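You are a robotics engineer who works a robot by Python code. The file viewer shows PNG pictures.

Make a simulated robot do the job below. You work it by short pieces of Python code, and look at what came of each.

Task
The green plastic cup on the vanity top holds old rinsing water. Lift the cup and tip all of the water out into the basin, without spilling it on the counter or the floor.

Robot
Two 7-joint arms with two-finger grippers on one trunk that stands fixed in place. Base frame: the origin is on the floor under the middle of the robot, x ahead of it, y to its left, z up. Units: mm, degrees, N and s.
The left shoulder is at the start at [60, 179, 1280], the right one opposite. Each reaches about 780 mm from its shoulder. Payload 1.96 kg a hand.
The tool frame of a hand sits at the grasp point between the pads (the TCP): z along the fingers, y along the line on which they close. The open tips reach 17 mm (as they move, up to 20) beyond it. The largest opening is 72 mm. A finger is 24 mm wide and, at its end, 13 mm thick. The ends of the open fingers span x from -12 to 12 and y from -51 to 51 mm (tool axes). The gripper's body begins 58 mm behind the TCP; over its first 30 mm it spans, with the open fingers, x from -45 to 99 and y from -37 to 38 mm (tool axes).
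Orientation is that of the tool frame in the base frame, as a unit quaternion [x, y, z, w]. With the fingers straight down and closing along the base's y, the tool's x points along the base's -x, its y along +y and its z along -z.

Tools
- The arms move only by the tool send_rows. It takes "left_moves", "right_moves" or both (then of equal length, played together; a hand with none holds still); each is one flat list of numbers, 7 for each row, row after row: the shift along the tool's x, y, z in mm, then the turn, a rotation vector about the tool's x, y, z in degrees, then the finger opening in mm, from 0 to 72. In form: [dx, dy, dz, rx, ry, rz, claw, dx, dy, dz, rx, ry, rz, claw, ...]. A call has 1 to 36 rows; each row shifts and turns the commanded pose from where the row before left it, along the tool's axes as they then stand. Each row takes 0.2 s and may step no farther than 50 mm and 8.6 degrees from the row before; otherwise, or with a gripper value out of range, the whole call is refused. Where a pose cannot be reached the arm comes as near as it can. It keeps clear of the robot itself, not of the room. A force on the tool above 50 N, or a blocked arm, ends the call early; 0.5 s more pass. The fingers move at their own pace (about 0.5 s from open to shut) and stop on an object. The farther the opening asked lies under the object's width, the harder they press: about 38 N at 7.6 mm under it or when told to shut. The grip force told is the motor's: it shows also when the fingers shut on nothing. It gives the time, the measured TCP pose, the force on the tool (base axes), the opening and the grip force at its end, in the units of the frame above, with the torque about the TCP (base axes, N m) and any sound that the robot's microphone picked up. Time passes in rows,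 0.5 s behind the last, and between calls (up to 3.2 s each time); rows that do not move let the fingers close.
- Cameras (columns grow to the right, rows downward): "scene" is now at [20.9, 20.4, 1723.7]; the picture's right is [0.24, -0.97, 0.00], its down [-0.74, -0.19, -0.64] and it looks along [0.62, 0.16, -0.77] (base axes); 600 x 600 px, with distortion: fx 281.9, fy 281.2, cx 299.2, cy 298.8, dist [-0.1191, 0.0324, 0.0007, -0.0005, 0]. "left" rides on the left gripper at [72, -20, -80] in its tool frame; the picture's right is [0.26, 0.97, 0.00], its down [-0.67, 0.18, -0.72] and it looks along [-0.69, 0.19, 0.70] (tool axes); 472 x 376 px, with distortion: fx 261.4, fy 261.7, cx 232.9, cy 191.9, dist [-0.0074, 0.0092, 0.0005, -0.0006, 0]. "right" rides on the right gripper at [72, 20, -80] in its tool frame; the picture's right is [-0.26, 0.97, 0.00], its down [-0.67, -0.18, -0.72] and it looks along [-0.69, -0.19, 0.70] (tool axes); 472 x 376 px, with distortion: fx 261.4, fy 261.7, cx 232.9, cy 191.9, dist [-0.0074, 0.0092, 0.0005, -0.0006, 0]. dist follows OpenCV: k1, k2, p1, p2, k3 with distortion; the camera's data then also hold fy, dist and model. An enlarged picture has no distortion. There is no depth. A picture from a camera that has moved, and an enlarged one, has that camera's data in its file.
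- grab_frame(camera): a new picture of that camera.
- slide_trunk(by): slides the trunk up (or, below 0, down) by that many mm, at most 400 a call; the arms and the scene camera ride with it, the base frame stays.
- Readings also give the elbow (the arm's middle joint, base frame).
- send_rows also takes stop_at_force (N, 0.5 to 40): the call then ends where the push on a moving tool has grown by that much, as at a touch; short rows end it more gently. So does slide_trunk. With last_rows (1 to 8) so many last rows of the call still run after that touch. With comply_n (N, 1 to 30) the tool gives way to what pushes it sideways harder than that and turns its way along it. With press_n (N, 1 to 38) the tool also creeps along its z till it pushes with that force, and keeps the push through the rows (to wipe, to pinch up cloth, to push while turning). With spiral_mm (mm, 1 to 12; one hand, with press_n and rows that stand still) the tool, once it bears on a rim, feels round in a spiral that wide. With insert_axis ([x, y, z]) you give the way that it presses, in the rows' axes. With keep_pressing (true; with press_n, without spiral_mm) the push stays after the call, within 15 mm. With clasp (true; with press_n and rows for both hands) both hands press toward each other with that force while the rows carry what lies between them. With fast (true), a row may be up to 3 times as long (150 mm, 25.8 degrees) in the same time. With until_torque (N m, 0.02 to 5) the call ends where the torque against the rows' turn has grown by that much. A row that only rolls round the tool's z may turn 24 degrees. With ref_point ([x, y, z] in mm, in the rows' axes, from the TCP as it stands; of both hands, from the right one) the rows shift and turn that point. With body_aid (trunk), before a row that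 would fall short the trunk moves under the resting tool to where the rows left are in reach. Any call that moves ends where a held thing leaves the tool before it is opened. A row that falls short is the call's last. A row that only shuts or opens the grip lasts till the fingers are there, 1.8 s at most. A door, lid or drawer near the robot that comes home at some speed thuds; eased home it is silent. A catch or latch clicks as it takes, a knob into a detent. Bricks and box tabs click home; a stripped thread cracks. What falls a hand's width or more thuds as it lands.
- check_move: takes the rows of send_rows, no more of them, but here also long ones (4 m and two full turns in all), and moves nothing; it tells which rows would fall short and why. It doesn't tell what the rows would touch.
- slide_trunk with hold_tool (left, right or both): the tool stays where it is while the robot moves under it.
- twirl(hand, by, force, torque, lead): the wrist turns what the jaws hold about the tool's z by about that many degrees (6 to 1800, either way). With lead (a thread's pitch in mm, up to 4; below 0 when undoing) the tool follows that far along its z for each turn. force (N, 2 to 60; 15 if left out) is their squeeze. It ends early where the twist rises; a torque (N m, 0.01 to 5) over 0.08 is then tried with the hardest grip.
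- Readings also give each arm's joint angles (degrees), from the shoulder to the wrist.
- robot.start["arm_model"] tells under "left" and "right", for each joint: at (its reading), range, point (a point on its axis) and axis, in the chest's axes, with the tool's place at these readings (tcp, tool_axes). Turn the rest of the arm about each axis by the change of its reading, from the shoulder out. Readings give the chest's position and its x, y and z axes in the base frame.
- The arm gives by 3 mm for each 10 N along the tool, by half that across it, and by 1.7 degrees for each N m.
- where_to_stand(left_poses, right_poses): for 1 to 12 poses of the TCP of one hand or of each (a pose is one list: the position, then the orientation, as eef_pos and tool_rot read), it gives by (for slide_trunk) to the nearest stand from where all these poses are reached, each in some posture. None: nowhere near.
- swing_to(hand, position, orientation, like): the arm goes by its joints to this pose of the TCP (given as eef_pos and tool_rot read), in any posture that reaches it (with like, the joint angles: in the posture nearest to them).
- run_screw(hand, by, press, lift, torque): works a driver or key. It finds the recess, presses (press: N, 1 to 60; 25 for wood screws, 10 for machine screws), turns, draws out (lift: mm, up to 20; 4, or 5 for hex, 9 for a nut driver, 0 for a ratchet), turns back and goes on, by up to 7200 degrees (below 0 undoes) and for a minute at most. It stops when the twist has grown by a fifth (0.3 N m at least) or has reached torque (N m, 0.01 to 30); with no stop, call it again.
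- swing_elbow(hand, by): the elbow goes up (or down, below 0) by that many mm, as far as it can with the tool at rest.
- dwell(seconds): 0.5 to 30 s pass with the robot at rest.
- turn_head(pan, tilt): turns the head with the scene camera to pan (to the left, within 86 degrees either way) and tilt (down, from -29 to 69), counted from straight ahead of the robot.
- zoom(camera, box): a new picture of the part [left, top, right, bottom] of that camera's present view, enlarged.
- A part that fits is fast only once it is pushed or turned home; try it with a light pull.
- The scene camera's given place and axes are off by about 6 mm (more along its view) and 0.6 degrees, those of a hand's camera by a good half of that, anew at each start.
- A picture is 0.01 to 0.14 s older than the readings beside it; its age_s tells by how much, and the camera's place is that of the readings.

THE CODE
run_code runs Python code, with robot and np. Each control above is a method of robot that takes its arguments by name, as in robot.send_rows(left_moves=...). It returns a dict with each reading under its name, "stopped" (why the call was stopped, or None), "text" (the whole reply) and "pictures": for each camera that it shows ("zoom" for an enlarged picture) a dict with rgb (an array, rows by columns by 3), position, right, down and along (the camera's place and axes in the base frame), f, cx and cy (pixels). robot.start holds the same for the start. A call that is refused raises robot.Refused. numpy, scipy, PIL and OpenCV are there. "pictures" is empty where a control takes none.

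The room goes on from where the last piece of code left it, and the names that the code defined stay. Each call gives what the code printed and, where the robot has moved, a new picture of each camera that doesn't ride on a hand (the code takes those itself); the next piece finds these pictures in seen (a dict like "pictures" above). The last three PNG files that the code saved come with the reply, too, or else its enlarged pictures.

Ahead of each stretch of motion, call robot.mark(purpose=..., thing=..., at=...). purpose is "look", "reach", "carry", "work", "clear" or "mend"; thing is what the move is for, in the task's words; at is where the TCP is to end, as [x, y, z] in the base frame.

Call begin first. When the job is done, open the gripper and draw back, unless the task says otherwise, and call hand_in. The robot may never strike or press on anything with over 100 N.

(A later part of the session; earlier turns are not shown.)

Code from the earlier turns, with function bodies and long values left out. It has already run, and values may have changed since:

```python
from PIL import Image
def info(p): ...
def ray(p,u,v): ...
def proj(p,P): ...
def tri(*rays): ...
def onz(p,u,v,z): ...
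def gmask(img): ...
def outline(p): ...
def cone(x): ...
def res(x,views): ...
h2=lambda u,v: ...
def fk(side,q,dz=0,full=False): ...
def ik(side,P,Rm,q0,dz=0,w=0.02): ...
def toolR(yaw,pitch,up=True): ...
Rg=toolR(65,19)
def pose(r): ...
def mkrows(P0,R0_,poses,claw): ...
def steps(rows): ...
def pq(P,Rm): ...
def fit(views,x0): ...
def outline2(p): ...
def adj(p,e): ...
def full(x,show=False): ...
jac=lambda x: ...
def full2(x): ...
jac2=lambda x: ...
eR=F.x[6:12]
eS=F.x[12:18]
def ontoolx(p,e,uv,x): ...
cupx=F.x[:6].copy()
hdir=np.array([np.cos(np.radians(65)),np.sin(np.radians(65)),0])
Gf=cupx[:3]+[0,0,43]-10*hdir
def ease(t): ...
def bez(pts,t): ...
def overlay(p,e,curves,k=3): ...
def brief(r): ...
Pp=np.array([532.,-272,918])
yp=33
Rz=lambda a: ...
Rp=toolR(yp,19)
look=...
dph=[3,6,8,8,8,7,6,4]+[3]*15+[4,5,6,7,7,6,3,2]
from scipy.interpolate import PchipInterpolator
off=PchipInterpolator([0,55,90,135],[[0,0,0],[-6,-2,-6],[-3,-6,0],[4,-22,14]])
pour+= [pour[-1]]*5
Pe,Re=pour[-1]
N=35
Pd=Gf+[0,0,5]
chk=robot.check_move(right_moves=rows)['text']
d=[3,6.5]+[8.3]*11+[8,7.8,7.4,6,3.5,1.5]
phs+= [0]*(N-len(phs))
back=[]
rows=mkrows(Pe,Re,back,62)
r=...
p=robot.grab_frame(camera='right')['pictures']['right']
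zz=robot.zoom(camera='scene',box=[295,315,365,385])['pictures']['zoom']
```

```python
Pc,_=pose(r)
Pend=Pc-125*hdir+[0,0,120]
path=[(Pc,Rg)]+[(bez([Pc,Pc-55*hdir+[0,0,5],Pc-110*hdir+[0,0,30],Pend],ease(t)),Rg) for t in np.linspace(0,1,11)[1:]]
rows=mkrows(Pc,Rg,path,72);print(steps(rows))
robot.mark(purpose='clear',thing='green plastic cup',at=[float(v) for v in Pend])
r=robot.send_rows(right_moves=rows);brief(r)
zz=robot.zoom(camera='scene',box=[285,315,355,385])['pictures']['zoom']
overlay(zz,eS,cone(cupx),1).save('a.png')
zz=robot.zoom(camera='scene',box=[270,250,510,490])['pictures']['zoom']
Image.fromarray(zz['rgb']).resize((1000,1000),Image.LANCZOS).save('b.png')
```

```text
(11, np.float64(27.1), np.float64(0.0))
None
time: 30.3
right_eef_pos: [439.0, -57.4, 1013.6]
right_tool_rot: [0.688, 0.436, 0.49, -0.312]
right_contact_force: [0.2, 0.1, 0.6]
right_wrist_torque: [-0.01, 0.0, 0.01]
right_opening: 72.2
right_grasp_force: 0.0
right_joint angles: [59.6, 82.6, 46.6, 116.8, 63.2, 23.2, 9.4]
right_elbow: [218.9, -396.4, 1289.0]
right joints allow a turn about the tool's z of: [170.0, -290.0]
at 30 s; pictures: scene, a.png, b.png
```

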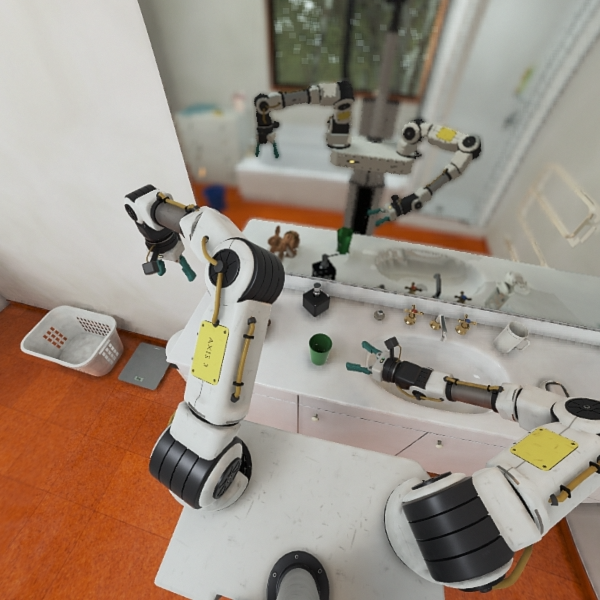

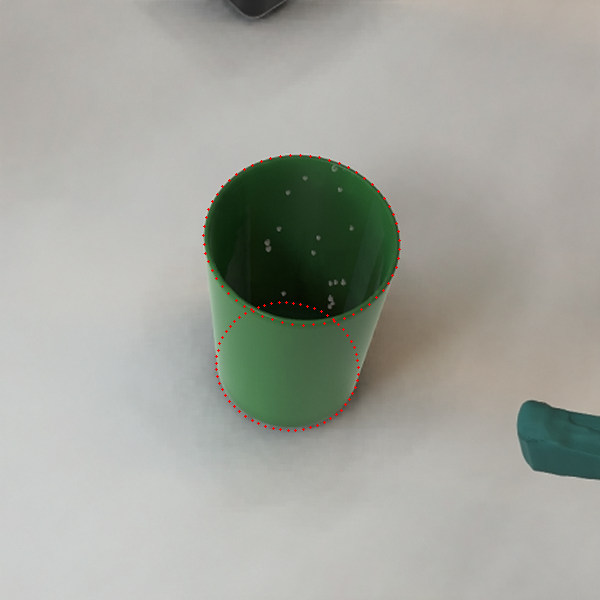

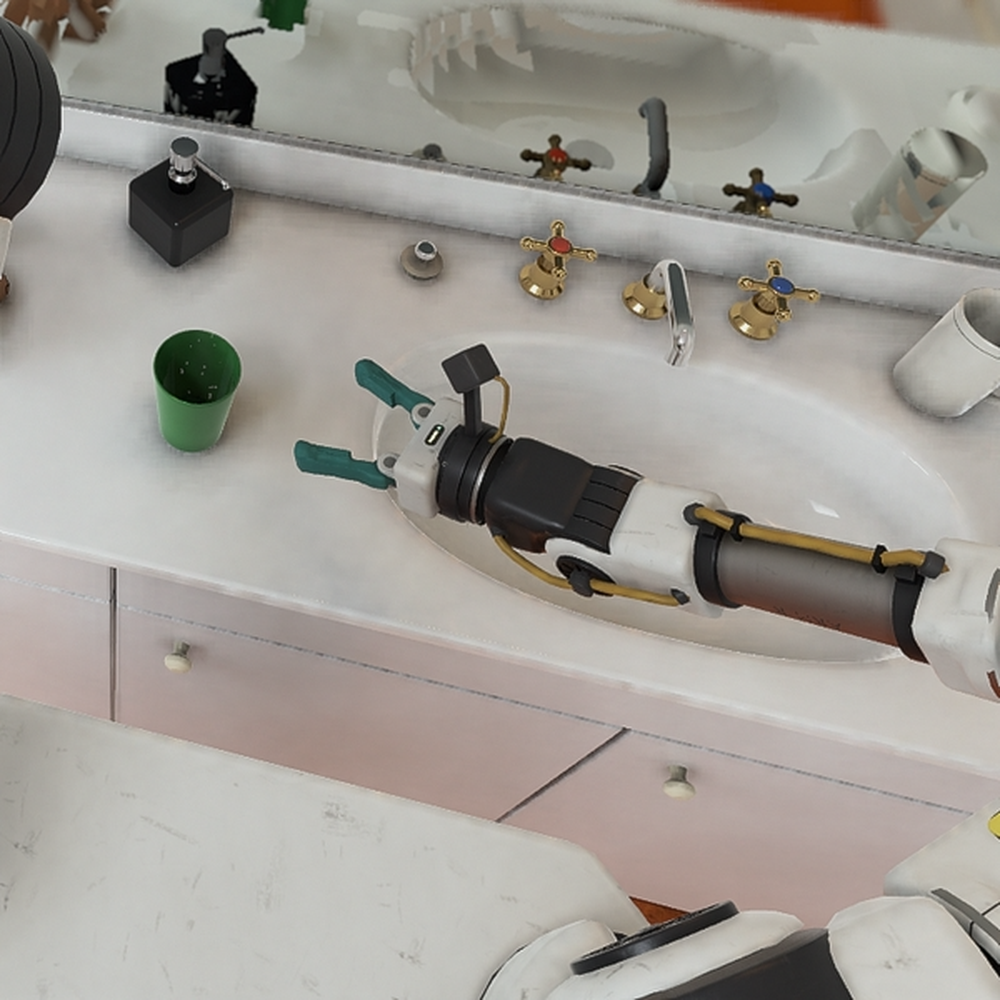

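Request:
hand_in()

```text
Handed in.
```

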